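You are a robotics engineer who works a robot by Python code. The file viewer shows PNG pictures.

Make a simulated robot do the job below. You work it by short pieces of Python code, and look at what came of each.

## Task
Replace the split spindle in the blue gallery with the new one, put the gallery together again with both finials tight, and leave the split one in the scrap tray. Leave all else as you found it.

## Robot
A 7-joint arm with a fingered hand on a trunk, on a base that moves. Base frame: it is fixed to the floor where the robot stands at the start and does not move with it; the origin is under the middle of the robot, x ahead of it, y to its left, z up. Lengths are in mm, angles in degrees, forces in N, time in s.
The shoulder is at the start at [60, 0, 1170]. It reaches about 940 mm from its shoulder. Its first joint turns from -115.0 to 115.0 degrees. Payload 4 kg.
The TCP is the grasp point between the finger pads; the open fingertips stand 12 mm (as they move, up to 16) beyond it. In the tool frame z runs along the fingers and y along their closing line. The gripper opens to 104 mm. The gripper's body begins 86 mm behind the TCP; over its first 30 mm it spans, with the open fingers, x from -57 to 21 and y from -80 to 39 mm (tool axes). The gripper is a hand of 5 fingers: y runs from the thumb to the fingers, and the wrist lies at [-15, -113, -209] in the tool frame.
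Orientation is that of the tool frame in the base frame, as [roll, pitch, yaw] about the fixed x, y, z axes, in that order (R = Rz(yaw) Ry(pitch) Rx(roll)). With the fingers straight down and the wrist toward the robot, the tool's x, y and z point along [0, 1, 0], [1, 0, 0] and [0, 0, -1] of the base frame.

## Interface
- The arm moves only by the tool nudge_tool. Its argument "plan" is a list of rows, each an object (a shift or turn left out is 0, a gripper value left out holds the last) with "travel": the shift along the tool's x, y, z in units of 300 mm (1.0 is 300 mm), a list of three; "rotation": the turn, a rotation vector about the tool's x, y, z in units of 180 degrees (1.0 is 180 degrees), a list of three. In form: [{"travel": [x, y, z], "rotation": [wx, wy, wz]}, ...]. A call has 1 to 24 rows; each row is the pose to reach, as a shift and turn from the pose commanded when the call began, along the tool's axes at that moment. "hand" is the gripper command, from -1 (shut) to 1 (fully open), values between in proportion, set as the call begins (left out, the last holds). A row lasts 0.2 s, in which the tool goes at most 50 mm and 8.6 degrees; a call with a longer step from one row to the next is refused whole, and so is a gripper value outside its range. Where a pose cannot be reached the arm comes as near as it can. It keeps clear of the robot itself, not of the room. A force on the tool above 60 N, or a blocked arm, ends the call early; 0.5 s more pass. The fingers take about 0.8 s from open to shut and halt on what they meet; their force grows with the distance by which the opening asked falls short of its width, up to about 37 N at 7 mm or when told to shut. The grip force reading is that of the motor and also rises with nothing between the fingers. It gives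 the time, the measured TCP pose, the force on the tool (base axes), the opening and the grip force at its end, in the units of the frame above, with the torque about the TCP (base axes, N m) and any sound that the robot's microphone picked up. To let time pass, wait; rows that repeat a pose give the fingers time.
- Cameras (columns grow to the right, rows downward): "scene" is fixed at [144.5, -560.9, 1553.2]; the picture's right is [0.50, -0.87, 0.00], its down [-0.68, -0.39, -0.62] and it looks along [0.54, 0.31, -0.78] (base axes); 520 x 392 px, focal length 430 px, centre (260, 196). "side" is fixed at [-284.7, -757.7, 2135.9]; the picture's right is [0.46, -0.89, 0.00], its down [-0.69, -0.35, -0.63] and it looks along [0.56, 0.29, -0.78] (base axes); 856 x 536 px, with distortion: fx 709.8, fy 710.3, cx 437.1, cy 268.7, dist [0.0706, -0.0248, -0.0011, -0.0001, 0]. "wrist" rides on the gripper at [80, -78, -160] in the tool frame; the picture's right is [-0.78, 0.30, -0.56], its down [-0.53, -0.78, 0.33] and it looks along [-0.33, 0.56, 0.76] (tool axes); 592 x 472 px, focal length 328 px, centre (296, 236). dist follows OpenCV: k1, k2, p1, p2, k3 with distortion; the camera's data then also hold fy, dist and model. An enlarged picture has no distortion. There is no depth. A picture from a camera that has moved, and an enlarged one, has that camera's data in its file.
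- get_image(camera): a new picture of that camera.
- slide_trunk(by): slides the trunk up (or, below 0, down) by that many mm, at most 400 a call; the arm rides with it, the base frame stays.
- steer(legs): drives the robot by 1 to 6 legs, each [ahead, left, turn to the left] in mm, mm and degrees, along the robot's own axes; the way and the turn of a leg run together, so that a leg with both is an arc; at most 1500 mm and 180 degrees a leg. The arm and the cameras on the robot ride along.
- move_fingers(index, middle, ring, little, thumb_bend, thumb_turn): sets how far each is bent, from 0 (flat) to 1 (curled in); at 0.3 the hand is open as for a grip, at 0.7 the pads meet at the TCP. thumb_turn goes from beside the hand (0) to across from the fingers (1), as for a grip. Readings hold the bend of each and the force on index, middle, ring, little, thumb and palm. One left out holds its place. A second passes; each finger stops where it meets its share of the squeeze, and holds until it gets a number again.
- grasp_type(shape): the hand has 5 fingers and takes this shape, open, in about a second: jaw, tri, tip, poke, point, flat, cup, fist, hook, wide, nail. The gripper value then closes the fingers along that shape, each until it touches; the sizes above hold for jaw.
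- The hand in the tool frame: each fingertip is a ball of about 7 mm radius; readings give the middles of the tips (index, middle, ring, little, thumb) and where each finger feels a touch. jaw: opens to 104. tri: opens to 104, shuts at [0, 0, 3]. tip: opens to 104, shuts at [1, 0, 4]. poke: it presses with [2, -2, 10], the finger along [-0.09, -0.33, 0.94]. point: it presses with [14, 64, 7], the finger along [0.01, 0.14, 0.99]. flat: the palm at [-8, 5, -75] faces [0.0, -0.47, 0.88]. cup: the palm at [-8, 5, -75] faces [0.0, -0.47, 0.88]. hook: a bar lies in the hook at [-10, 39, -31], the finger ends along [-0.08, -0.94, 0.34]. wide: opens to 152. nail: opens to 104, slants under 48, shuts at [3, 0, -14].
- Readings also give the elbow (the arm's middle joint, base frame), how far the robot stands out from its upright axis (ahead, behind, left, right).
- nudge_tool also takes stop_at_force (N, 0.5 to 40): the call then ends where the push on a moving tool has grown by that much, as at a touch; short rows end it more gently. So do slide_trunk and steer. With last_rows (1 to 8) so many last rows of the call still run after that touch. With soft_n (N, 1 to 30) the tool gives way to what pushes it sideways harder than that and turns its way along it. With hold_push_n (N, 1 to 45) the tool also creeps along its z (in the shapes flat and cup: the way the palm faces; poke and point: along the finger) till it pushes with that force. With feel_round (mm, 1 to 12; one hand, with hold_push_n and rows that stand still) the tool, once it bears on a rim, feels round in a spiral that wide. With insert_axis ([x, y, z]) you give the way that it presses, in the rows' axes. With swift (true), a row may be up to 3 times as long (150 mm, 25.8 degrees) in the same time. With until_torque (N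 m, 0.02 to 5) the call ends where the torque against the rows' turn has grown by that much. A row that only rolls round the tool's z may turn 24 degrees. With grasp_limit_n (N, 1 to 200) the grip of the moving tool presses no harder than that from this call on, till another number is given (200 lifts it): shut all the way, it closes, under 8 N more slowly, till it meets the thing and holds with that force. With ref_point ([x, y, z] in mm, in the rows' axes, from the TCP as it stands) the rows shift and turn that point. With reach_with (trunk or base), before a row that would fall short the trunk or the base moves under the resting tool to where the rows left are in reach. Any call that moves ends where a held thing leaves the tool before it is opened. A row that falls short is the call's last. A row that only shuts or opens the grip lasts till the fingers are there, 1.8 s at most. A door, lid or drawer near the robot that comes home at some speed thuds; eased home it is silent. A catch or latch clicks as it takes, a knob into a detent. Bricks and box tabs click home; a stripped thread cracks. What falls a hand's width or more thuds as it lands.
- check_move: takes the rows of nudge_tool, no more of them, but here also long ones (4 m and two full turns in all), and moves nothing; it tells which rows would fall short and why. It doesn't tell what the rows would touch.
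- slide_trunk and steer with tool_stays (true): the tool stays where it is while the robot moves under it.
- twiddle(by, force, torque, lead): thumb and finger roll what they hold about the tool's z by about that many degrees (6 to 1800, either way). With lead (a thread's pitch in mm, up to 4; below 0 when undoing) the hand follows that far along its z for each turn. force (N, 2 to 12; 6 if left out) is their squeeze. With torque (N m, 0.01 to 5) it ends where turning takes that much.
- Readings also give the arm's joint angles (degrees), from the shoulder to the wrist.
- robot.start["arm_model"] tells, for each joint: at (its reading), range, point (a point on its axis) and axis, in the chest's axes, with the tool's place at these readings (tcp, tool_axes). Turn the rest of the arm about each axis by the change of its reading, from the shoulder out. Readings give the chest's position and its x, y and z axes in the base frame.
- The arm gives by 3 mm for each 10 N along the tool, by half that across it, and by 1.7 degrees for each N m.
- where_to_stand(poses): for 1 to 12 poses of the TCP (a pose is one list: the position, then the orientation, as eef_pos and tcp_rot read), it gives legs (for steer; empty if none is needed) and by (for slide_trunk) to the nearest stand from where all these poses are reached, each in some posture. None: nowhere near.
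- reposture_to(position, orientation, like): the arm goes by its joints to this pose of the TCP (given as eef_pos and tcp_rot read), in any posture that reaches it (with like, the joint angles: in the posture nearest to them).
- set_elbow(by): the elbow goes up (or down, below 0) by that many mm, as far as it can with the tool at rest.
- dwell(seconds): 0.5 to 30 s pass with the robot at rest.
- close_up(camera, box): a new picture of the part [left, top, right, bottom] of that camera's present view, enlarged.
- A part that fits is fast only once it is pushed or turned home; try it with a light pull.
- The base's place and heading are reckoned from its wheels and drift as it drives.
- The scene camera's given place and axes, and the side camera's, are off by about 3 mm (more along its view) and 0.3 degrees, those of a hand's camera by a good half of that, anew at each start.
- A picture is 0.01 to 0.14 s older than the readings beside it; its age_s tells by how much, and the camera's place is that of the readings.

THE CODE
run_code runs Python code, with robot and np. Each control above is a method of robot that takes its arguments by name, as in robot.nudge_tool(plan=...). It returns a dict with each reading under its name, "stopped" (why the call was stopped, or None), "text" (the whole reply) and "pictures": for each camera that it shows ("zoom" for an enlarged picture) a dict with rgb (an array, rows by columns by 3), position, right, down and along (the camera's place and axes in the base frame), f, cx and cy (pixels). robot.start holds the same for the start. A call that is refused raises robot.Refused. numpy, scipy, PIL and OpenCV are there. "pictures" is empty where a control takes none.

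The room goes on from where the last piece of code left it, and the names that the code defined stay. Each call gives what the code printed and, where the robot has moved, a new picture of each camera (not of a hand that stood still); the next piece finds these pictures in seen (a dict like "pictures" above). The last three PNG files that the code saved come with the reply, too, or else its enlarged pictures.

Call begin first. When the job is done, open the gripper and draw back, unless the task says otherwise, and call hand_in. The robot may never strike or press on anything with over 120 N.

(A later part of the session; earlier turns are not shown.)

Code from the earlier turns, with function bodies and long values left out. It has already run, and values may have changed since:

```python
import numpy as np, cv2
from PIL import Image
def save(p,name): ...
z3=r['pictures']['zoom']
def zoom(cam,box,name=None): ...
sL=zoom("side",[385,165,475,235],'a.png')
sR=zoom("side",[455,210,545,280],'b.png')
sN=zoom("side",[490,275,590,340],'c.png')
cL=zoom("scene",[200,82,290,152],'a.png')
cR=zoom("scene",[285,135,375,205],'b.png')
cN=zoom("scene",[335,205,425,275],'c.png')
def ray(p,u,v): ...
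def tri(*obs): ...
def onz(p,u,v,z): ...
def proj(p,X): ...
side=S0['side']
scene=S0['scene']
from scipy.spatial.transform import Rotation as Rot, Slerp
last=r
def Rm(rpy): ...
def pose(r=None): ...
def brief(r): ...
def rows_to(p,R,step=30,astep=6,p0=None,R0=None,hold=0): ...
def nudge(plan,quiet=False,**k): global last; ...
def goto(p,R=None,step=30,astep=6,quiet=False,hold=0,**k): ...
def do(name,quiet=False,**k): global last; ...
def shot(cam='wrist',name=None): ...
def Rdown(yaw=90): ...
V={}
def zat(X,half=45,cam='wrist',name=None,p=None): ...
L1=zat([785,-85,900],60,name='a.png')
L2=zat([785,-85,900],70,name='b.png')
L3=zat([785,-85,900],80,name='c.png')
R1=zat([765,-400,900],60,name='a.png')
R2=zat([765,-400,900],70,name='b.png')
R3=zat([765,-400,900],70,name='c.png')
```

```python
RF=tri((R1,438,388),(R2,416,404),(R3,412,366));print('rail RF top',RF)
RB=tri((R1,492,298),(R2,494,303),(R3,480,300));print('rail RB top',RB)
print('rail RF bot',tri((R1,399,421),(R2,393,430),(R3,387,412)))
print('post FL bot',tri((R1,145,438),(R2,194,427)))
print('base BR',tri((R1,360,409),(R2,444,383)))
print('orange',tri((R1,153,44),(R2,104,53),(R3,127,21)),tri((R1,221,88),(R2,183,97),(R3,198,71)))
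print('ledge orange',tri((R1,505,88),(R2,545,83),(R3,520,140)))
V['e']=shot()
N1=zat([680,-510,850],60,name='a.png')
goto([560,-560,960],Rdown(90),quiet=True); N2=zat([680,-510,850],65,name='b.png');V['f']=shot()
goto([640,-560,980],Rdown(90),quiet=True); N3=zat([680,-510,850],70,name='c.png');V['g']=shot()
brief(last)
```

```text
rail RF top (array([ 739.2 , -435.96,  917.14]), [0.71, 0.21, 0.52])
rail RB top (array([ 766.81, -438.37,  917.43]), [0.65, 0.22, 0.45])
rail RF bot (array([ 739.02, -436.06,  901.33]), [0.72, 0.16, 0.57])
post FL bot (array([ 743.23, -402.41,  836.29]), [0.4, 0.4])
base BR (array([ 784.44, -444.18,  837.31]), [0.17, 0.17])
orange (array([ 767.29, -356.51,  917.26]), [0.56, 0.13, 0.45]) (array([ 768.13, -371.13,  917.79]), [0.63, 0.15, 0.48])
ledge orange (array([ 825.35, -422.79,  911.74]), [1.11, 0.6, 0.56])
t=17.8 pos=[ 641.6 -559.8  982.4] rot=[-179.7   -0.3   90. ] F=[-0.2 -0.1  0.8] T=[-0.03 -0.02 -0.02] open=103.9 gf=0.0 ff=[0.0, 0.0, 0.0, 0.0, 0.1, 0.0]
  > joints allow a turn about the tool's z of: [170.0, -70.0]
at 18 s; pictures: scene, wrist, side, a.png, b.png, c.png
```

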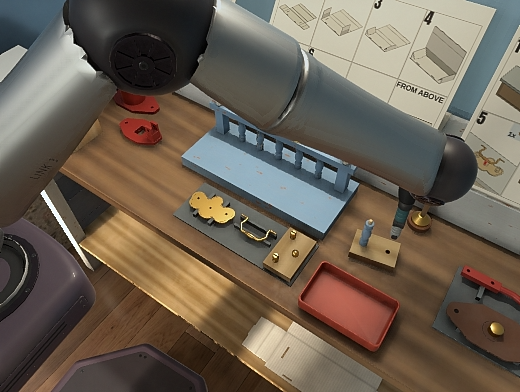

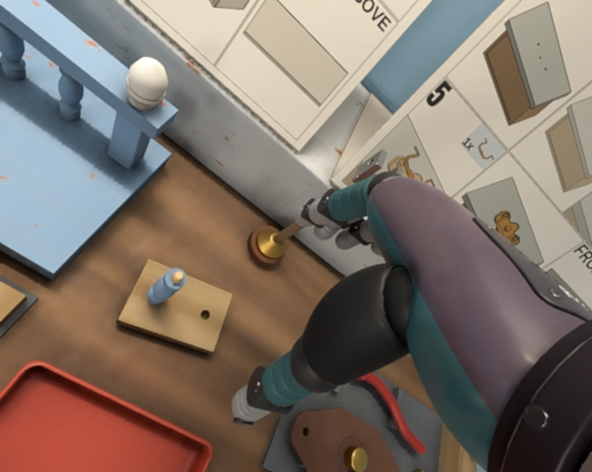

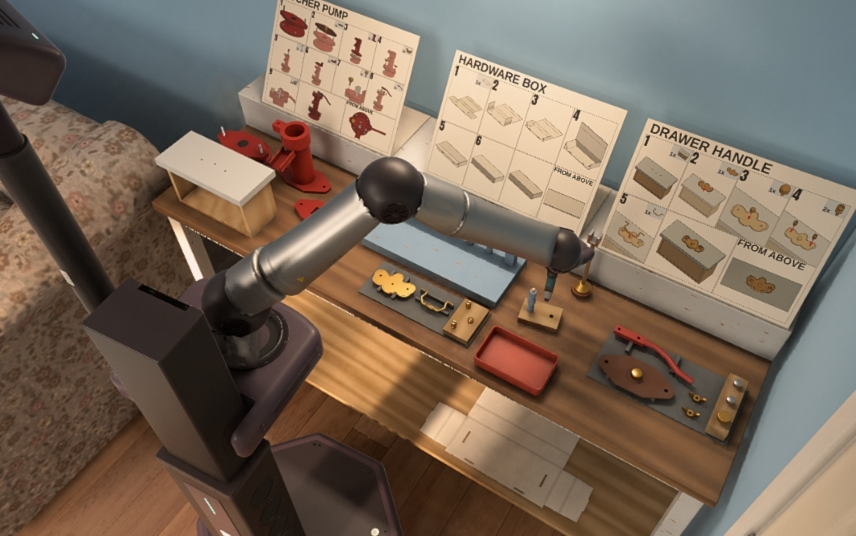

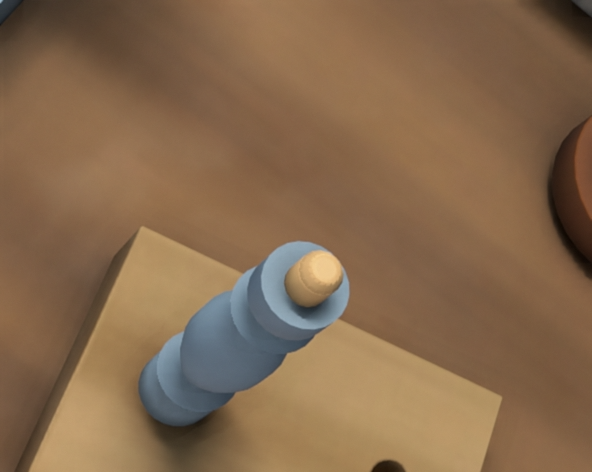

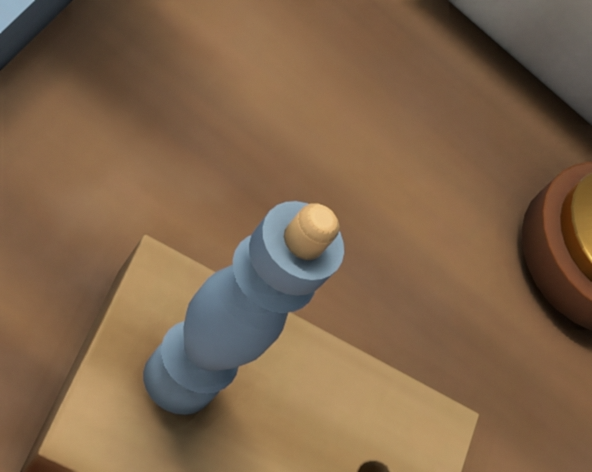

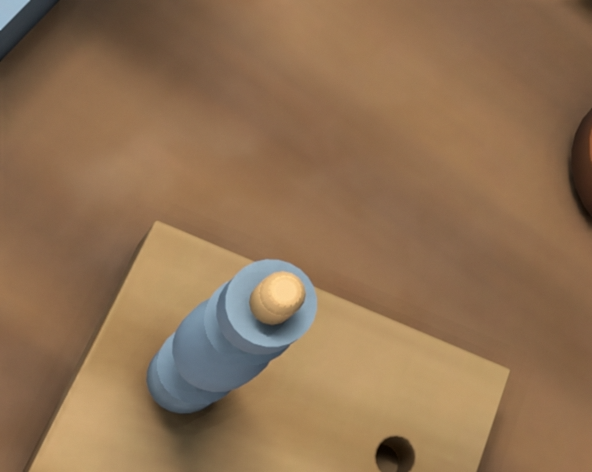

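```python
print('spindle top',tri((N1,325,267),(N2,320,217),(N3,283,290)))
print('block BL',tri((N1,142,226),(N2,145,234),(N3,156,221)))
print('block BR',tri((N1,502,398),(N2,478,415),(N3,509,371)))
print('N3 cam',N3['position'],N3['along'],N3['age_s'])
for i in range(3):
    do('dwell',seconds=0.5)
    p=shot();print(p['position'],np.round(p['along'],4).tolist(),p['age_s'])
P,R=pose()
print(R.T@(p['position']-P), (R.T@p['right']).tolist(),(R.T@p['down']).tolist(),(R.T@p['along']).tolist())
N3b=zat([680,-510,850],70,name='c.png')
```

```text
spindle top (array([ 650.76, -507.59,  899.77]), [0.77, 0.87, 0.1])
block BL (array([ 678.46, -484.96,  820.27]), [0.6, 0.75, 0.16])
block BR (array([ 688.33, -574.63,  819.82]), [0.56, 0.74, 0.19])
N3 cam [ 565.  -479.4 1144.1] [ 0.55 -0.33 -0.77] 0.072
t=18.3 pos=[ 641.7 -559.7  982.5] rot=[-179.8   -0.2   89.9] F=[-0.1 -0.4  0.9] T=[-0.01  0.    0.  ] open=103.9 gf=0.1 ff=[0.1, 0.0, 0.1, 0.0, 0.0, 0.1]
  > mean force: [0.03, -0.17, 0.05]
[ 564.8 -479.2 1144. ] [0.5528, -0.3315, -0.7645] 0.08
t=18.8 pos=[ 641.6 -559.7  982.4] rot=[-179.8   -0.2   89.9] F=[0.7 0.5 0.8] T=[0.01 0.   0.03] open=103.9 gf=0.2 ff=[0.0, 0.0, 0.0, 0.0, 0.1, 0.0]
  > mean force: [-0.35, -0.1, 0.24]
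[ 564.7 -479.2 1144. ] [0.5529, -0.3315, -0.7645] 0.088
t=19.3 pos=[ 641.6 -559.7  982.4] rot=[-179.8   -0.2   89.9] F=[-0.5 -0.6  0.1] T=[-0.04 -0.01 -0.01] open=103.9 gf=0.1 ff=[0.0, 0.0, 0.1, 0.0, 0.0, 0.0]
  > mean force: [-0.04, 0.18, -0.29]
[ 564.7 -479.2 1144. ] [0.5529, -0.3315, -0.7645] 0.095
[  80.93  -77.6  -161.05] [-0.7770506101502879, 0.29542190154292736, -0.555750393030744] [-0.534017418242635, -0.7768108938925115, 0.3337515575145501] [-0.33320109232088374, 0.5561389215654444, 0.7614049132992211]
at 19 s; pictures: scene, wrist, side, c.png
```

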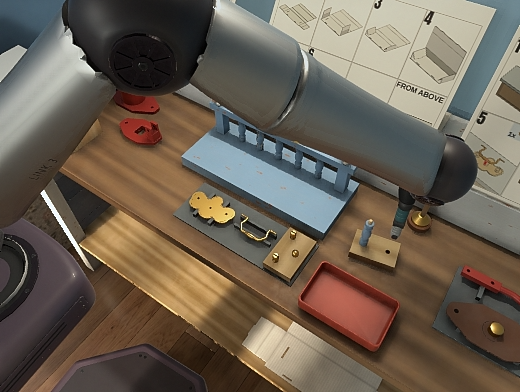

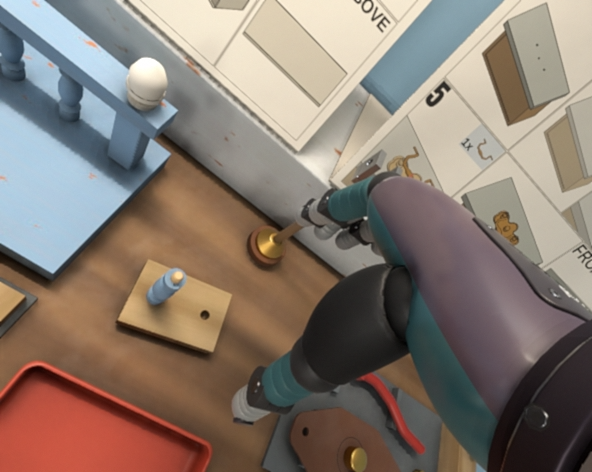

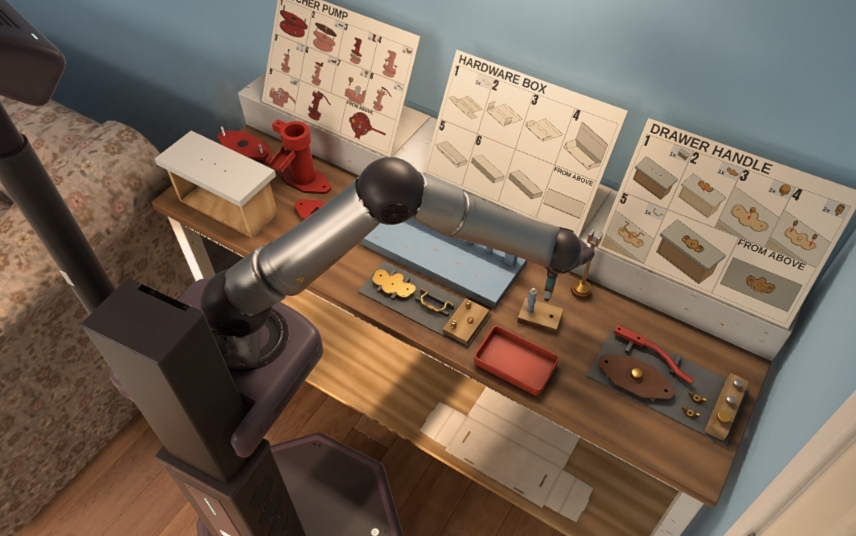

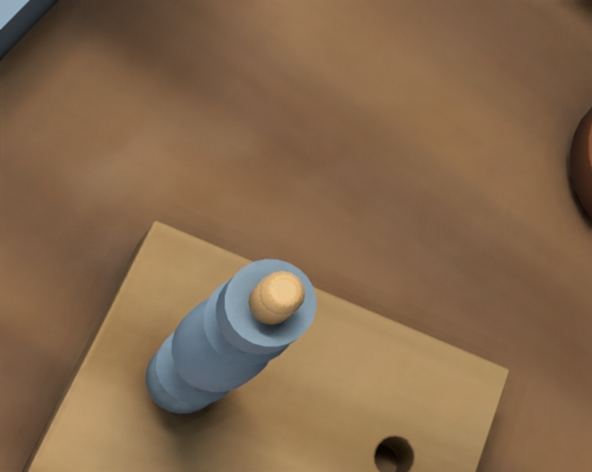

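```python
import time
def view(p,R,X,half,name):
    goto(p,R,quiet=True); do('dwell',True,seconds=0.5)
    raw=shot(); z=zat(X,half,name=name,p=raw); z['tcp']=pose(); z['raw']=raw
    print(np.array(last['eef_pos']),last['tcp_rot'],last['joint angles'])
    return z
goto([600,-500,1020],Rdown(90),quiet=True)
R4=view([690,-470,1010],Rdown(135),[755,-415,900],70,'a.png')
R5=view([700,-400,1010],Rdown(45),[755,-415,900],70,'b.png')
R6=view([650,-440,1000],Rdown(60),[755,-415,900],70,'c.png')
```

```text
[ 689.7 -471.  1009.3] [-180.0, -0.3, 134.9] [49.6, 56.3, 9.3, 58.4, 31.7, 68.6, -102.1]
[ 698.5 -400.4 1010.5] [179.8, -0.3, 45.2] [-2.8, 42.0, -39.5, 96.8, 43.0, 16.2, -13.8]
[ 650.9 -441.1  999.9] [-180.0, 0.1, 59.9] [31.1, 34.5, -7.4, 100.9, 44.6, 10.8, -47.4]
at 29 s; pictures: scene, wrist, side, a.png, b.png, c.png
```

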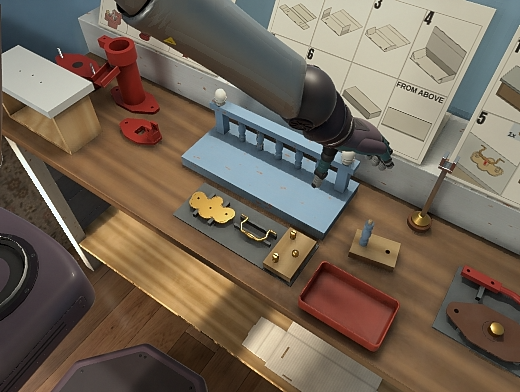

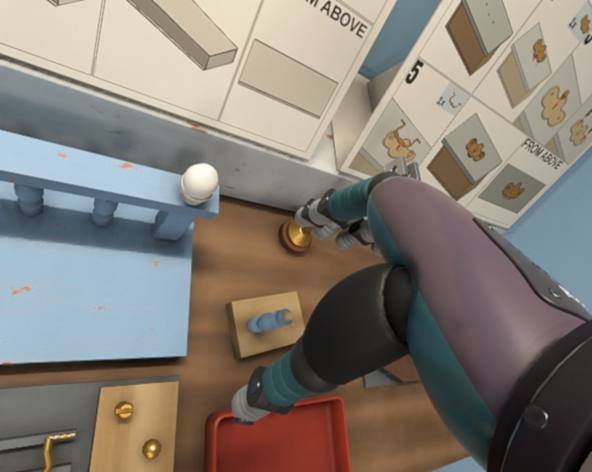

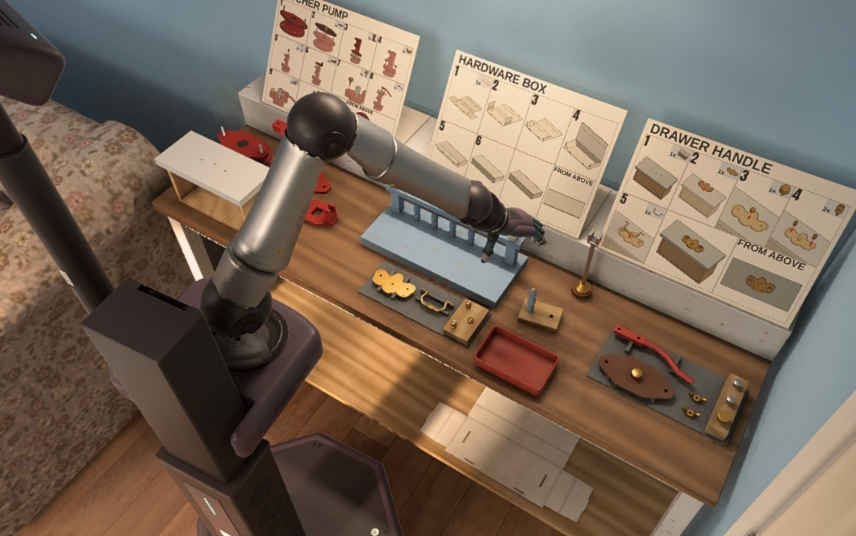

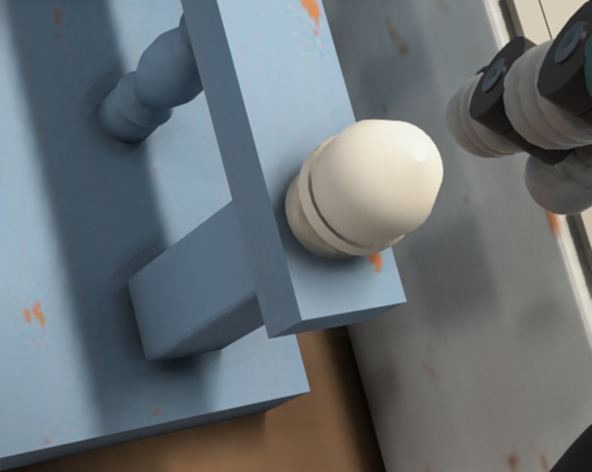

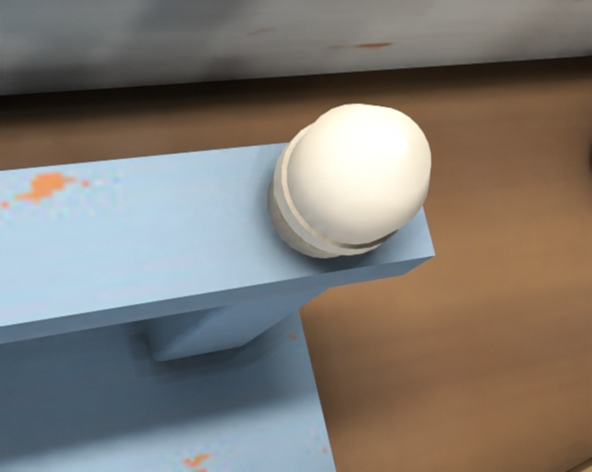

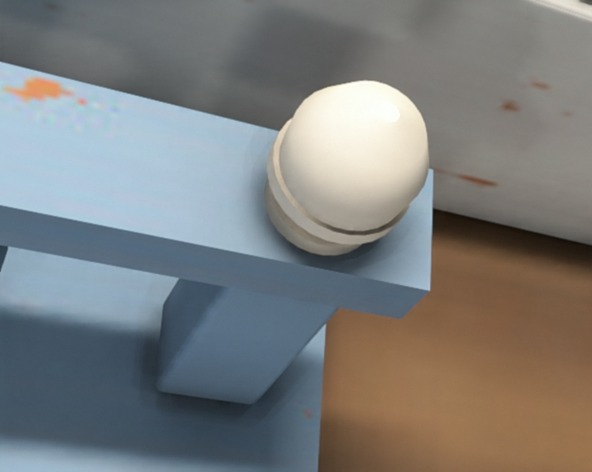

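```python
goto([650,-330,1020],Rdown(90),quiet=True)
L4=view([690,-170,1010],Rdown(130),[785,-90,895],70,'a.png')
L5=view([700,-130,1010],Rdown(110),[785,-90,895],70,'b.png')
L6=view([680,-130,1010],Rdown(60),[785,-90,895],70,'c.png')
```

```text
[ 688.9 -170.3 1011.6] [179.9, -0.3, 130.0] [35.5, 34.9, 24.6, 101.6, 35.9, 29.9, -86.4]
[ 700.2 -130.6 1010.3] [179.7, -0.2, 110.2] [22.1, 30.6, 18.0, 107.3, 40.3, 13.2, -66.5]
[ 680.8 -129.3 1008.6] [179.8, 0.5, 59.7] [-52.6, 42.3, -58.9, 112.2, 45.2, 15.8, 0.7]
at 39 s; pictures: scene, wrist, side, a.png, b.png, c.png
```

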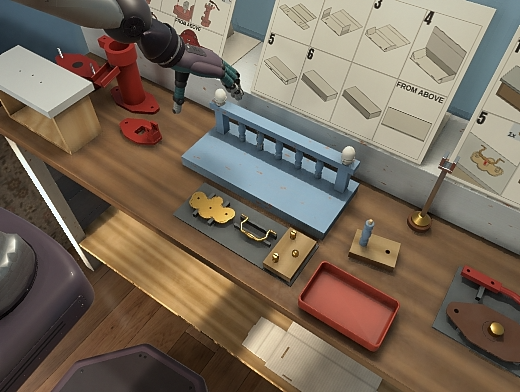

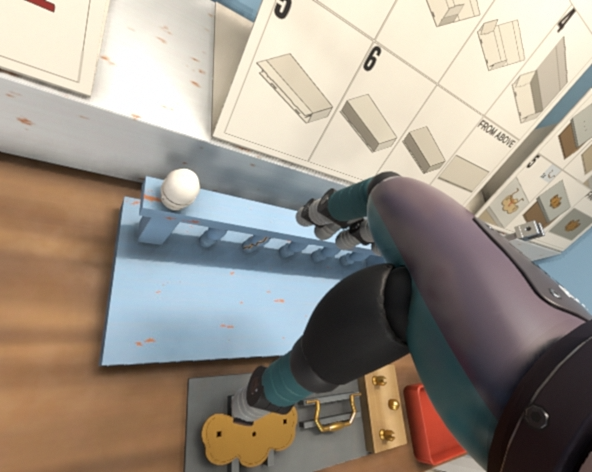

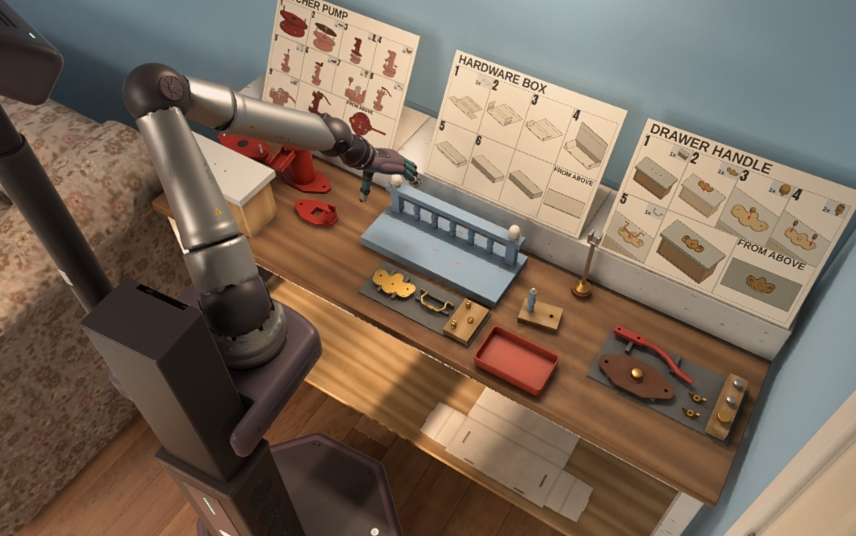

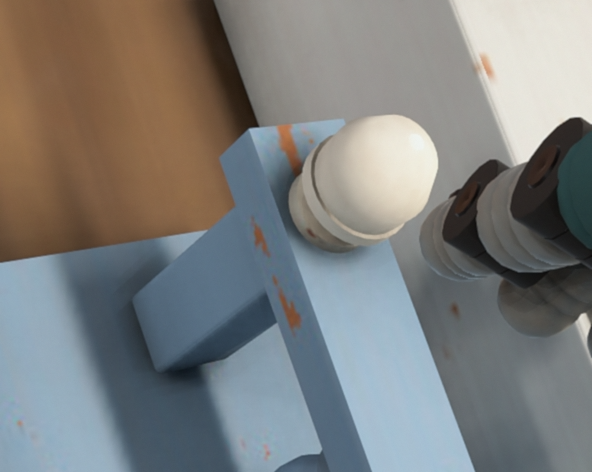

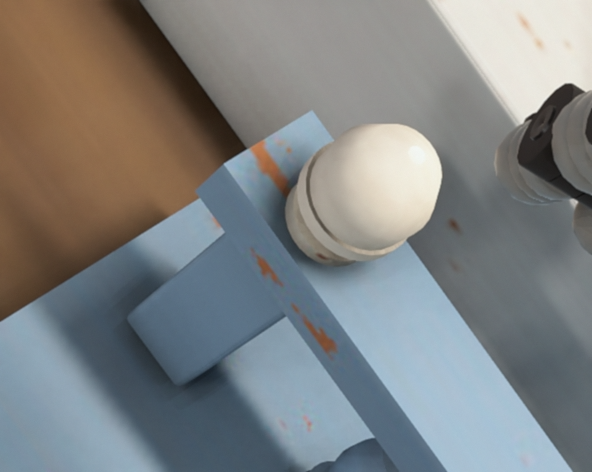

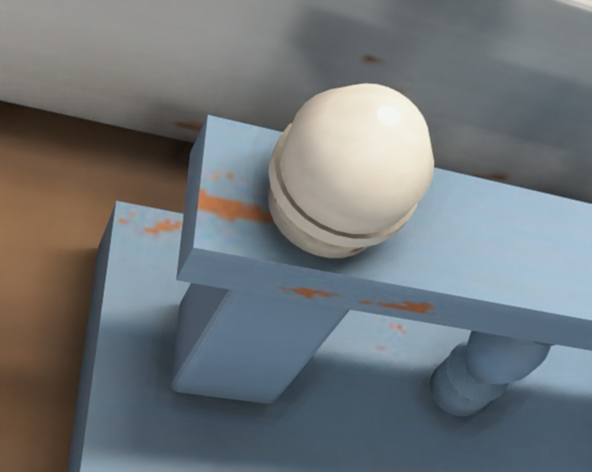

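```python
from scipy.optimize import least_squares
def camR(p): 
    M=np.array([p['right'],p['down'],p['along']]).T
    U,_,Vt=np.linalg.svd(M); return U@Vt
def adj(p,e):
    Rc=camR(p); q=dict(p); q['position']=np.array(p['position'])+Rc@np.array(e[:3])
    Rn=Rc@Rot.from_rotvec(np.array(e[3:]),degrees=True).as_matrix()
    q['right'],q['down'],q['along']=Rn.T; return q
names=['cx','cy','yaw','zt','hl','hw','th','zb','bb','bl','bf']
g0=np.array([769.5,-252,-5,915,186,14,16,830,33,190,110.])
def G(g,v,u,z):
    c,s=np.cos(np.radians(g[2])),np.sin(np.radians(g[2]))
    return np.array([g[0]+c*v-s*u,g[1]+s*v+c*u,z])
def pt(g,n,free):
    cx,cy,yaw,zt,hl,hw,th,zb,bb,bl,bf=g
    T={'LFt':(-hw,hl,zt),'LBt':(hw,hl,zt),'LFb':(-hw,hl,zt-th),'RFt':(-hw,-hl,zt),'RBt':(hw,-hl,zt),'RFb':(-hw,-hl,zt-th),
       'bBR':(bb,-bl,zb),'bBL':(bb,bl,zb),'bFR':(-bf,-bl,zb),'bFL':(-bf,bl,zb)}
    return G(g,*T[n]) if n in T else free[n]
free0={'spT':[650.8,-507.6,900],'kBL':[678.5,-485,820],'kBR':[688,-574.6,820],'o1':[768,-371,917]}
OB=[('w',L1,{'LFt':(217,197),'LBt':(285,108),'LFb':(186,235),'bBL':(161,213)}),
('w',L2,{'LFt':(175,197),'LBt':(273,103),'LFb':(165,233)}),
('w',L3,{'LFt':(184,158),'LBt':(274,107),'LFb':(175,215)}),
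('w',L4,{'LFt':(249,128),'LBt':(343,119),'LFb':(220,158)}),
('w',L5,{'LFt':(224,164),'LBt':(313,110),'LFb':(196,191)}),
('w',L6,{'LFt':(194,248),'LBt':(208,115),'LFb':(177,280),'bBL':(116,201)}),
('w',R1,{'RFt':(438,388),'RBt':(492,298),'RFb':(399,421),'bBR':(360,409),'o1':(221,88)}),
('w',R2,{'RFt':(416,404),'RBt':(494,303),'RFb':(393,430),'bBR':(444,383),'o1':(183,97)}),
('w',R3,{'RFt':(412,366),'RBt':(480,300),'RFb':(387,412),'o1':(198,71)}),
('w',R4,{'RFt':(301,321),'RBt':(406,301),'RFb':(268,338),'bBR':(310,392),'o1':(316,32)}),
('w',R5,{'RFt':(435,256),'RFb':(404,274),'o1':(86,183)}),
('w',R6,{'RFt':(430,290),'RBt':(433,170),'RFb':(403,318),'o1':(82,101)}),
('w',N1,{'spT':(325,267),'kBL':(142,226),'kBR':(502,398)}),
('w',N2,{'spT':(320,217),'kBL':(145,234),'kBR':(478,415)}),
('w',N3b,{'spT':(283,290),'kBL':(155,221),'kBR':(508,371)}),
('w',R6['raw'],{'bFR':(186.5,356.5),'kBL':(232,301.5),'kBR':(297,292)}),
('w',L6['raw'],{'bFL':(102.5,364)}),
('w',V['d'],{'bFL':(124,303.5),'bFR':(395,459)}),
('w',V['e'],{'bFR':(106,245),'bBR':(201,142)}),
('side',sL,{'LFt':(87,154),'LFb':(89,189)}),
('side',sR,{'RBt':(621,213),'RFt':(579,273),'RFb':(574,308),'bBR':(641,359)}),
('side',sN,{'spT':(376,112),'kBL':(308,187),'kBR':(620,279),'bFR':(62,225)}),
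('scene',cL,{'LFt':(61,113),'LFb':(64,147)}),
('scene',cR,{'RBt':(430,149),'RFt':(394,194),'RFb':(388,226),'bBR':(425,272)}),
('scene',cN,{'spT':(208,86),'kBL':(133,134),'kBR':(377,215)}),
('scene',z3,{'bFR':(175,100)}),
]
fk=list(free0)
nw=sum(1 for o in OB if o[0]=='w')
def unpack(x):
    g=x[:11];i=11;fr={k:x[i+3*j:i+3*j+3] for j,k in enumerate(fk)};i+=3*len(fk)
    E={'w':x[i:i+6],'side':x[i+6:i+12],'scene':x[i+12:i+18]};i+=18
    return g,fr,E,x[i:].reshape(-1,6)
def res(x,verbose=False):
    g,fr,E,Nn=unpack(x);out=[];j=0
    for kind,p,ob in OB:
        q=adj(p,E[kind])
        if kind=='w': q=adj(q,Nn[j]);j+=1
        for n,uv in ob.items():
            e=(proj(q,pt(g,n,fr))-uv); out+=list(e/(1.2 if p['f']>500 else 0.8))
            if verbose and np.abs(e).max()>2: print(kind,n,e)
    out+=list(E['w']/([1.7]*3+[0.17]*3))+list(E['side']/([6,6,8]+[0.4]*3))+list(E['scene']/([6,6,8]+[0.4]*3))
    out+=list((Nn/([0.4]*3+[0.08]*3)).ravel())
    return np.array(out)
x0=np.concatenate([g0,np.ravel([free0[k] for k in fk]),np.zeros(18+6*nw)])
sol=least_squares(res,x0)
g,fr,E,Nn=unpack(sol.x);res(sol.x,True)
cov=np.linalg.inv(sol.jac.T@sol.jac);sd=np.sqrt(np.diag(cov))
print(dict(zip(names,np.round(g,2))));print(sd[:11]);print(fr);print(E,sd[23:29]);print(Nn,sol.cost,len(sol.fun))
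```

```text
w bFL [ 1.67 -2.7 ]
w bFR [0.1  2.02]
{'cx': np.float64(768.87), 'cy': np.float64(-253.49), 'yaw': np.float64(-4.7), 'zt': np.float64(915.6), 'hl': np.float64(185.34), 'hw': np.float64(14.04), 'th': np.float64(15.91), 'zb': np.float64(829.79), 'bb': np.float64(34.88), 'bl': np.float64(190.41), 'bf': np.float64(125.97)}
[0.43 0.46 0.05 1.78 0.16 0.07 0.17 1.88 0.49 0.21 0.47]
{'spT': array([ 651.06, -509.02,  899.92]), 'kBL': array([ 678.62, -486.49,  820.51]), 'kBR': array([ 687.64, -575.68,  821.6 ]), 'o1': array([ 769.3 , -371.8 ,  915.94])}
{'w': array([ 0.63, -0.03,  0.42, -0.1 ,  0.03,  0.07]), 'side': array([-6.18,  1.95, -6.35,  0.  ,  0.02, -0.04]), 'scene': array([ 0.25,  1.48, -1.86,  0.17,  0.09,  0.11])} [1.03 0.79 1.32 0.1  0.09 0.09]
[[ 0.19  0.24  0.07 -0.03  0.04  0.  ]
 [-0.1   0.45  0.02 -0.08 -0.02 -0.05]
 [-0.03 -0.31 -0.2   0.08 -0.02  0.02]
 [-0.2  -0.   -0.04  0.01 -0.05 -0.01]
 [-0.06 -0.42 -0.03  0.09 -0.02  0.01]
 [ 0.06 -0.02  0.07 -0.01  0.02 -0.  ]
 [-0.37  0.33 -0.07 -0.08 -0.12 -0.01]
 [-0.04  0.04 -0.07 -0.01  0.01 -0.  ]
 [-0.09  0.09  0.04 -0.02 -0.02 -0.02]
 [-0.08 -0.01  0.11  0.02 -0.03 -0.01]
 [ 0.04  0.34 -0.04 -0.07  0.   -0.02]
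 [-0.38 -0.46 -0.13  0.09 -0.09  0.03]
 [-0.12  0.02 -0.05  0.01  0.01 -0.01]
 [ 0.58  0.11  0.13 -0.02  0.11 -0.  ]
 [ 0.26  0.07  0.09 -0.03  0.05 -0.01]
 [-0.21 -0.29  0.05  0.08 -0.05  0.02]
 [ 0.06  0.17 -0.03 -0.03  0.01 -0.02]
 [ 0.47 -0.32  0.1  -0.    0.17  0.09]
 [ 0.07 -0.02  0.02  0.    0.02  0.  ]] 52.29733841049077 298
at 39 s; pictures: none, as the robot has not moved
```

```python
def cal(p,kind='w'): return adj(p,E[kind])
def GP(v,u,z): return G(g,v,u,z)
def toG(X):
    c,s=np.cos(np.radians(g[2])),np.sin(np.radians(g[2]));d=np.array(X)-[g[0],g[1],0]
    return np.array([c*d[0]+s*d[1],-s*d[0]+c*d[1],d[2]])
def circ(C,r,n=48): 
    a=np.linspace(0,2*np.pi,n+1);return [np.array(C)+[r*np.cos(t),r*np.sin(t),0] for t in a]
def overlay(p,curves,name=None,col=(255,0,0),scale=1):
    im=np.ascontiguousarray(np.asarray(p['rgb']).astype(np.uint8)).copy()
    if scale!=1: im=cv2.resize(im,None,fx=scale,fy=scale,interpolation=cv2.INTER_CUBIC)
    for c in curves:
        pts=np.array([proj(p,X) for X in c])*scale
        if len(pts)==1: cv2.drawMarker(im,tuple(np.round(pts[0]).astype(int)),(0,255,0),cv2.MARKER_CROSS,10,1)
        else: cv2.polylines(im,[np.round((pts-0.5)*16).astype(np.int32)],False,col,1,cv2.LINE_AA,4)
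    if name: Image.fromarray(im).save(name)
    return im
zt,zb=g[3],g[7]
def fin(u): return [circ(GP(0,u,zt+h),r) for h,r in [(0,11),(12,13),(15,13),(25,12),(33,8)]]+[[GP(0,u,zt+37)]]
def viewq(i):
    j=sum(1 for o in OB[:i] if o[0]=='w'); return adj(cal(OB[i][1]),Nn[j])
sp=[circ(GP(0,u,zb),8) for u in np.arange(-2,3)*160/3]
a=overlay(viewq(2),fin(160)+sp);b=overlay(viewq(8),fin(-160)+sp)
Image.fromarray(np.hstack([a,b])).save('a.png')
overlay(cal(sL,'side'),fin(160)+sp,'b.png');overlay(cal(sR,'side'),fin(-160)+sp,'c.png')
```

```text
at 39 s; pictures: a.png, b.png, c.png
```

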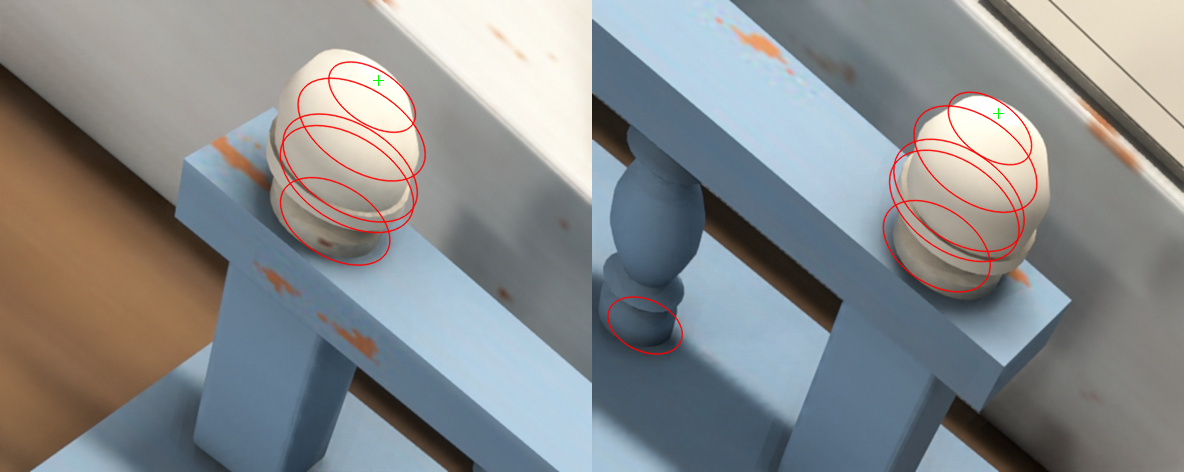

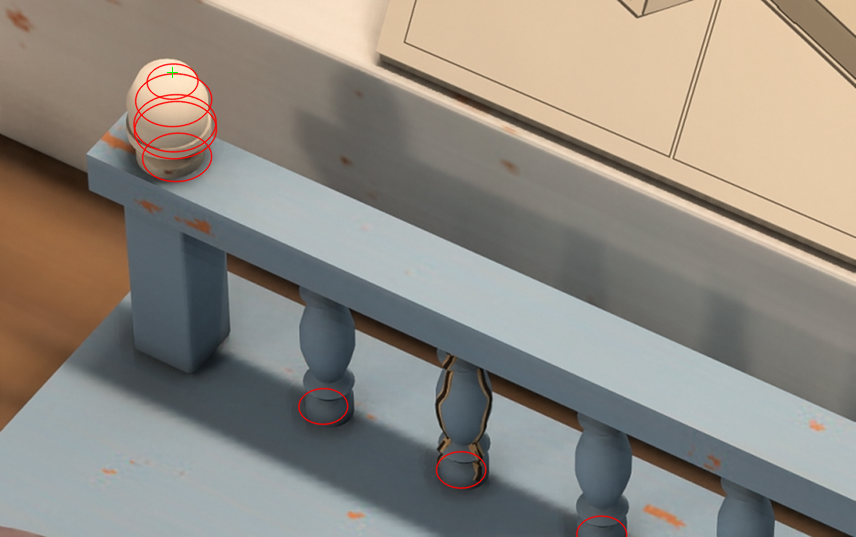

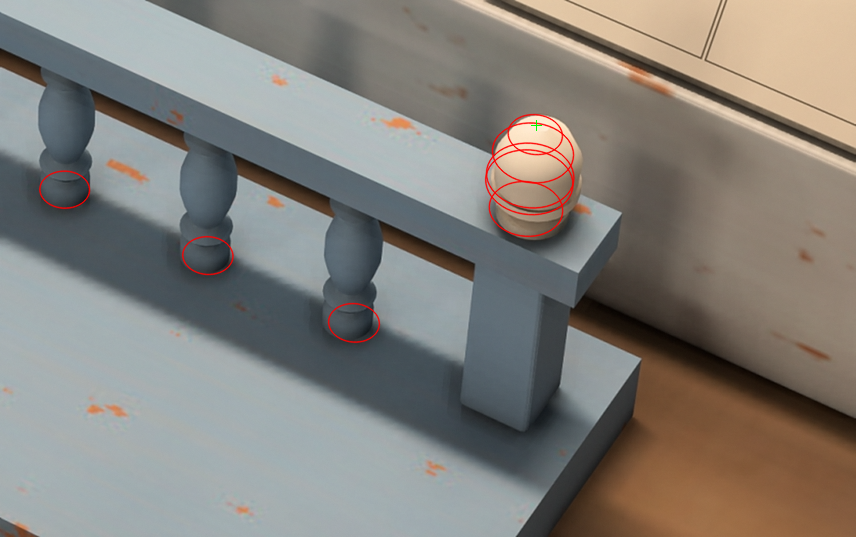

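```python
def fin(u): return [circ(GP(0,u,zt+h),r) for h,r in [(0,11),(11,13.5),(14.5,13.5),(25,13),(35,8)]]+[[GP(0,u,zt+39)]]
sp=[circ(GP(0,u,zb),8) for u in np.arange(-2,3)*52]
a=overlay(viewq(2),fin(162)+sp);b=overlay(viewq(8),fin(-162)+sp)
c=overlay(viewq(3),fin(162)+sp);d=overlay(viewq(9),fin(-162)+sp)
Image.fromarray(np.vstack([np.hstack([a,b]),np.hstack([c,d])])).save('a.png')
side_c=cal(side,'side');scene_c=cal(scene,'scene')
X,e=tri((cal(V['c']),214,81),(cal(L6['raw']),212,137),(cal(V['d']),303,166),(cal(sL,'side'),377,55));print('card BL',toG(X),e)
X,e=tri((cal(V['e']),318,138),(cal(R6['raw']),309,159),(cal(V['g']),297,150),(side_c,579,237));print('card BR',toG(X),e)
X,e=tri((cal(V['g']),372,165),(cal(R6['raw']),403,167),(side_c,594,238),(scene_c,449,165));print('stand top',X,toG(X),e)
X,e=tri((cal(V['c']),381,62),(cal(L6['raw']),372,57),(cal(V['d']),458,153));print('card 6',toG(X),e)
X,e=tri((cal(V['d']),398,85),(cal(L6['raw']),283,6),(scene_c,272,39));print('card 5',toG(X),e)
```

```text
card BL [ 73.79 130.43 916.38] [1.34, 1.4, 1.09, 0.94]
card BR [  74.2  -288.55  918.03] [1.67, 2.19, 1.88, 3.52]
stand top [ 768.22 -590.4   995.35] [  26.93 -335.84  995.35] [7.07, 6.19, 2.57, 6.92]
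card 6 [ 139.35   11.93 1025.22] [0.28, 0.76, 1.01]
card 5 [ 136.23  114.59 1025.44] [1.14, 1.68, 0.55]
at 39 s; pictures: a.png
```

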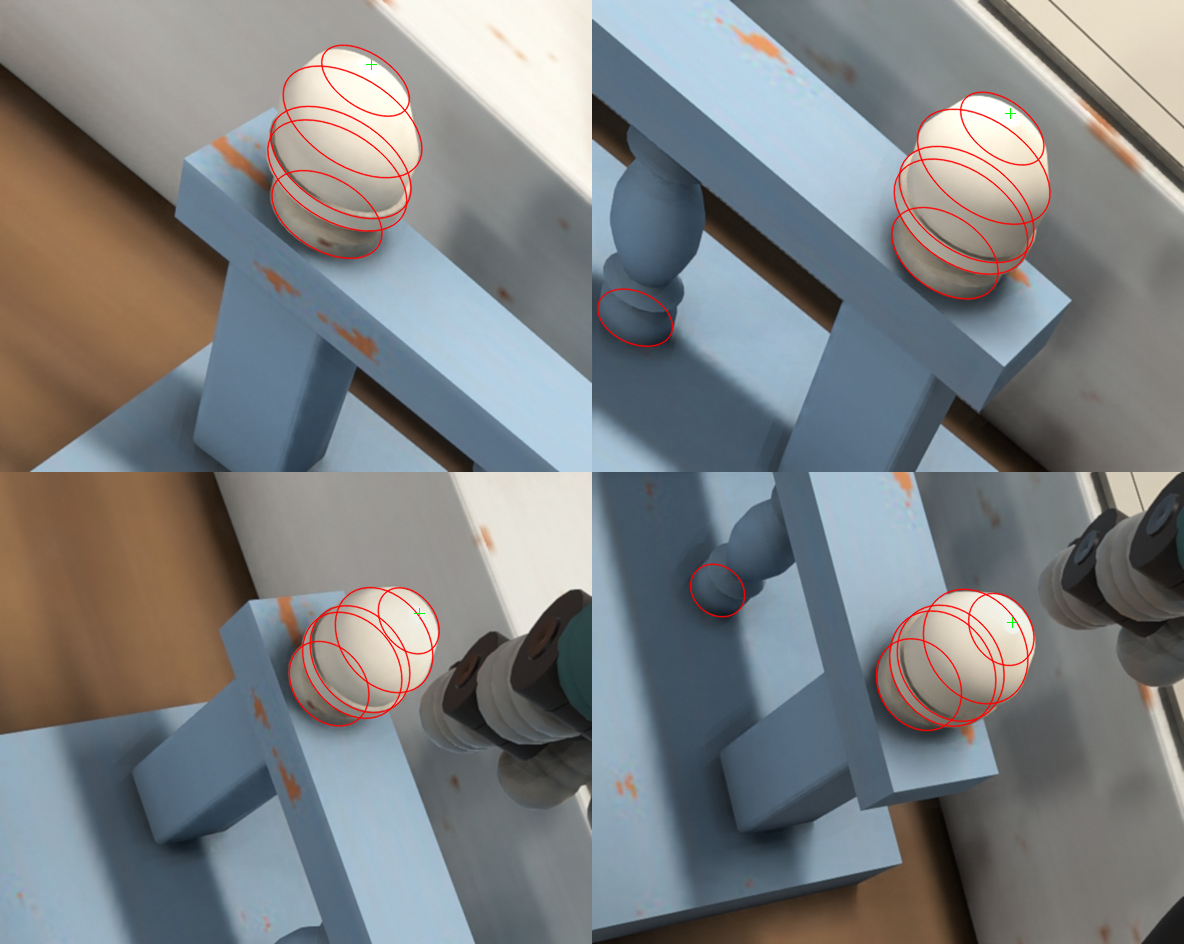

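```python
YAW=90+g[2]
goto([660,-330,1030],Rdown(YAW),quiet=True)
do('grasp_type',shape='tip');print(last['fingertips'],last['bend'])
still=[{"travel":[0,0,0],"rotation":[0,0,0]}]
def hand(h,n=1,quiet=True,**k):
    r=nudge(still*n,quiet,hand=h,**k);return r
for h in (0.2,-0.2,-0.5,-0.7,-1.0,-0.5):
    hand(h,4);print(h,last['opening'],last['gripper_force'],last['fingertips'],last['bend'])
T1=zoom('wrist',[200,160,400,380],'a.png')
zoom('scene',[200,60,360,180],'b.png')
```

```text
t=42.1 pos=[ 660.5 -331.5 1029. ] rot=[-179.9    0.    85.5] F=[ 0.7  0.8 -0.3] T=[-0.03 -0.03  0.  ] open=98.9 gf=0.1 ff=[0.0, 0.0, 0.0, 0.1, 0.1, 0.0]
[[0.0, 58.1, 2.9], [-8.7, -4.0, -42.2], [-25.0, -7.1, -52.2], [-36.3, -9.7, -56.1], [0.3, -58.9, 2.0]] [0.31, 0.9, 0.93, 0.92, 0.33, 0.97]
0.2 61.6 0.0 [[-0.6, 38.3, 3.4], [-9.3, -2.5, -47.0], [-25.0, -7.2, -55.0], [-36.4, -8.0, -61.3], [0.2, -38.3, 3.4]] [0.46, 0.93, 0.95, 0.96, 0.47, 1.0]
-0.2 40.4 0.1 [[0.0, 28.3, 4.4], [-8.3, -4.2, -46.4], [-25.0, -7.2, -55.0], [-35.8, -8.2, -62.0], [0.0, -28.9, 3.1]] [0.53, 0.93, 0.95, 0.96, 0.54, 1.0]
-0.5 22.7 0.1 [[-0.1, 19.0, 4.3], [-8.3, -4.2, -46.4], [-25.8, -6.9, -56.3], [-37.1, -8.3, -62.3], [0.3, -21.5, 2.9]] [0.59, 0.93, 0.95, 0.96, 0.61, 1.0]
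-0.7 15.9 0.0 [[0.3, 15.1, 4.0], [-8.3, -4.2, -46.4], [-25.4, -7.6, -54.6], [-36.5, -8.0, -62.4], [-0.3, -16.0, 3.4]] [0.63, 0.93, 0.95, 0.96, 0.63, 1.0]
-1.0 0.2 36.8 [[7.1, -24.1, -11.5], [-8.9, 0.8, -53.0], [-24.9, -6.6, -61.8], [-36.2, -7.8, -66.9], [-4.4, 13.7, -8.7]] [0.8, 0.96, 0.99, 1.0, 0.8, 1.0]
-0.5 25.6 0.1 [[0.2, 19.6, 3.8], [-9.1, -4.7, -47.3], [-23.6, -6.0, -56.3], [-37.4, -7.9, -61.8], [0.5, -21.1, 2.9]] [0.59, 0.93, 0.95, 0.96, 0.6, 1.0]
at 52 s; pictures: scene, wrist, side, a.png, b.png
```

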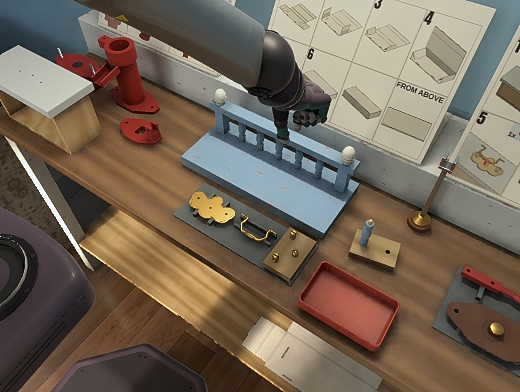

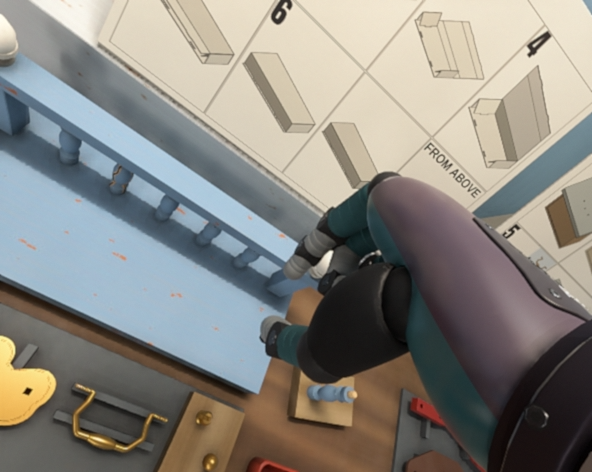

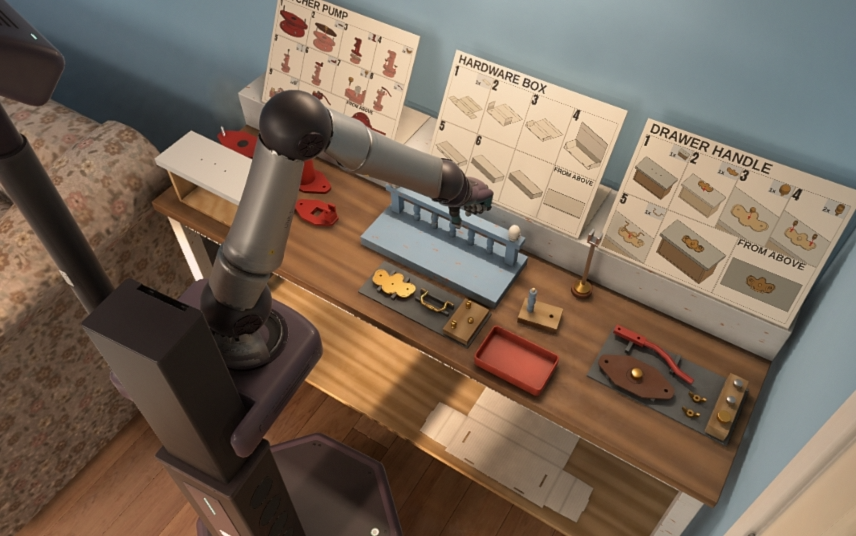

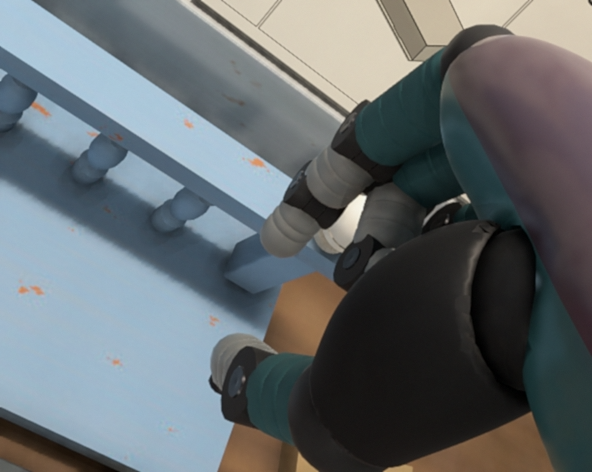

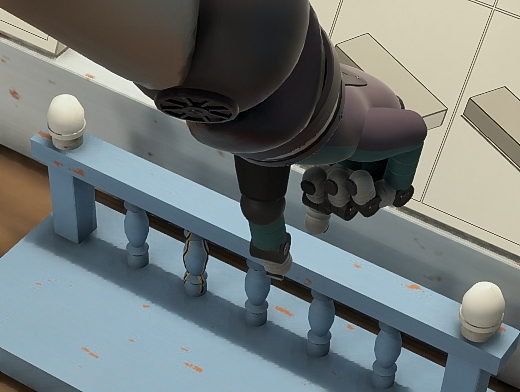

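```python
P,R=pose(); q=cal(T1)
cur=[]
for t in (last['fingertips'][0],last['fingertips'][4]):
    C=P+R@np.array(t); d=C-q['position']; d/=np.linalg.norm(d); a=np.cross(d,[0,0,1]);a/=np.linalg.norm(a);b=np.cross(d,a)
    cur.append([C+7*(np.cos(s)*a+np.sin(s)*b) for s in np.linspace(0,6.3,40)]);cur.append([C])
cur+=[circ(GP(0,u,zb),8) for u in np.arange(-2,3)*52]+[[GP(-14,-185,zt),GP(-14,185,zt)],[GP(14,-185,zt),GP(14,185,zt)]]
overlay(q,cur,'a.png',scale=2)
print(R.T@(T1['position']-P))
FR=GP(0,-162,zt);FL=GP(0,162,zt);print(FR,FL)
for X in (FR,FL):
    for yaw in (YAW,YAW+20):
        rows=rows_to(X+[0,0,70],Rdown(yaw),1000,180)+rows_to(X+[0,0,20],Rdown(yaw),1000,180)
        print(robot.check_move(plan=rows)['text'])
```

```text
[  81.07  -77.78 -161.06]
[ 755.61 -414.95  915.6 ] [782.13 -92.03 915.6 ]
every row is in reach
fingertips at the last pose, as now bent (base frame): [[775.0, -415.0, 932.0], [750.0, -422.0, 983.0], [746.0, -437.0, 992.0], [743.0, -450.0, 998.0], [734.0, -412.0, 933.0]]
every row is in reach
fingertips at the last pose, as now bent (base frame): [[774.0, -408.0, 932.0], [753.0, -423.0, 983.0], [754.0, -439.0, 992.0], [756.0, -451.0, 998.0], [734.0, -419.0, 933.0]]
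every row is in reach
fingertips at the last pose, as now bent (base frame): [[802.0, -92.0, 933.0], [777.0, -99.0, 984.0], [773.0, -114.0, 993.0], [771.0, -127.0, 999.0], [761.0, -89.0, 934.0]]
every row is in reach
fingertips at the last pose, as now bent (base frame): [[801.0, -85.0, 933.0], [780.0, -101.0, 984.0], [781.0, -116.0, 993.0], [784.0, -129.0, 999.0], [762.0, -96.0, 934.0]]
at 52 s; pictures: scene, wrist, side, a.png
```

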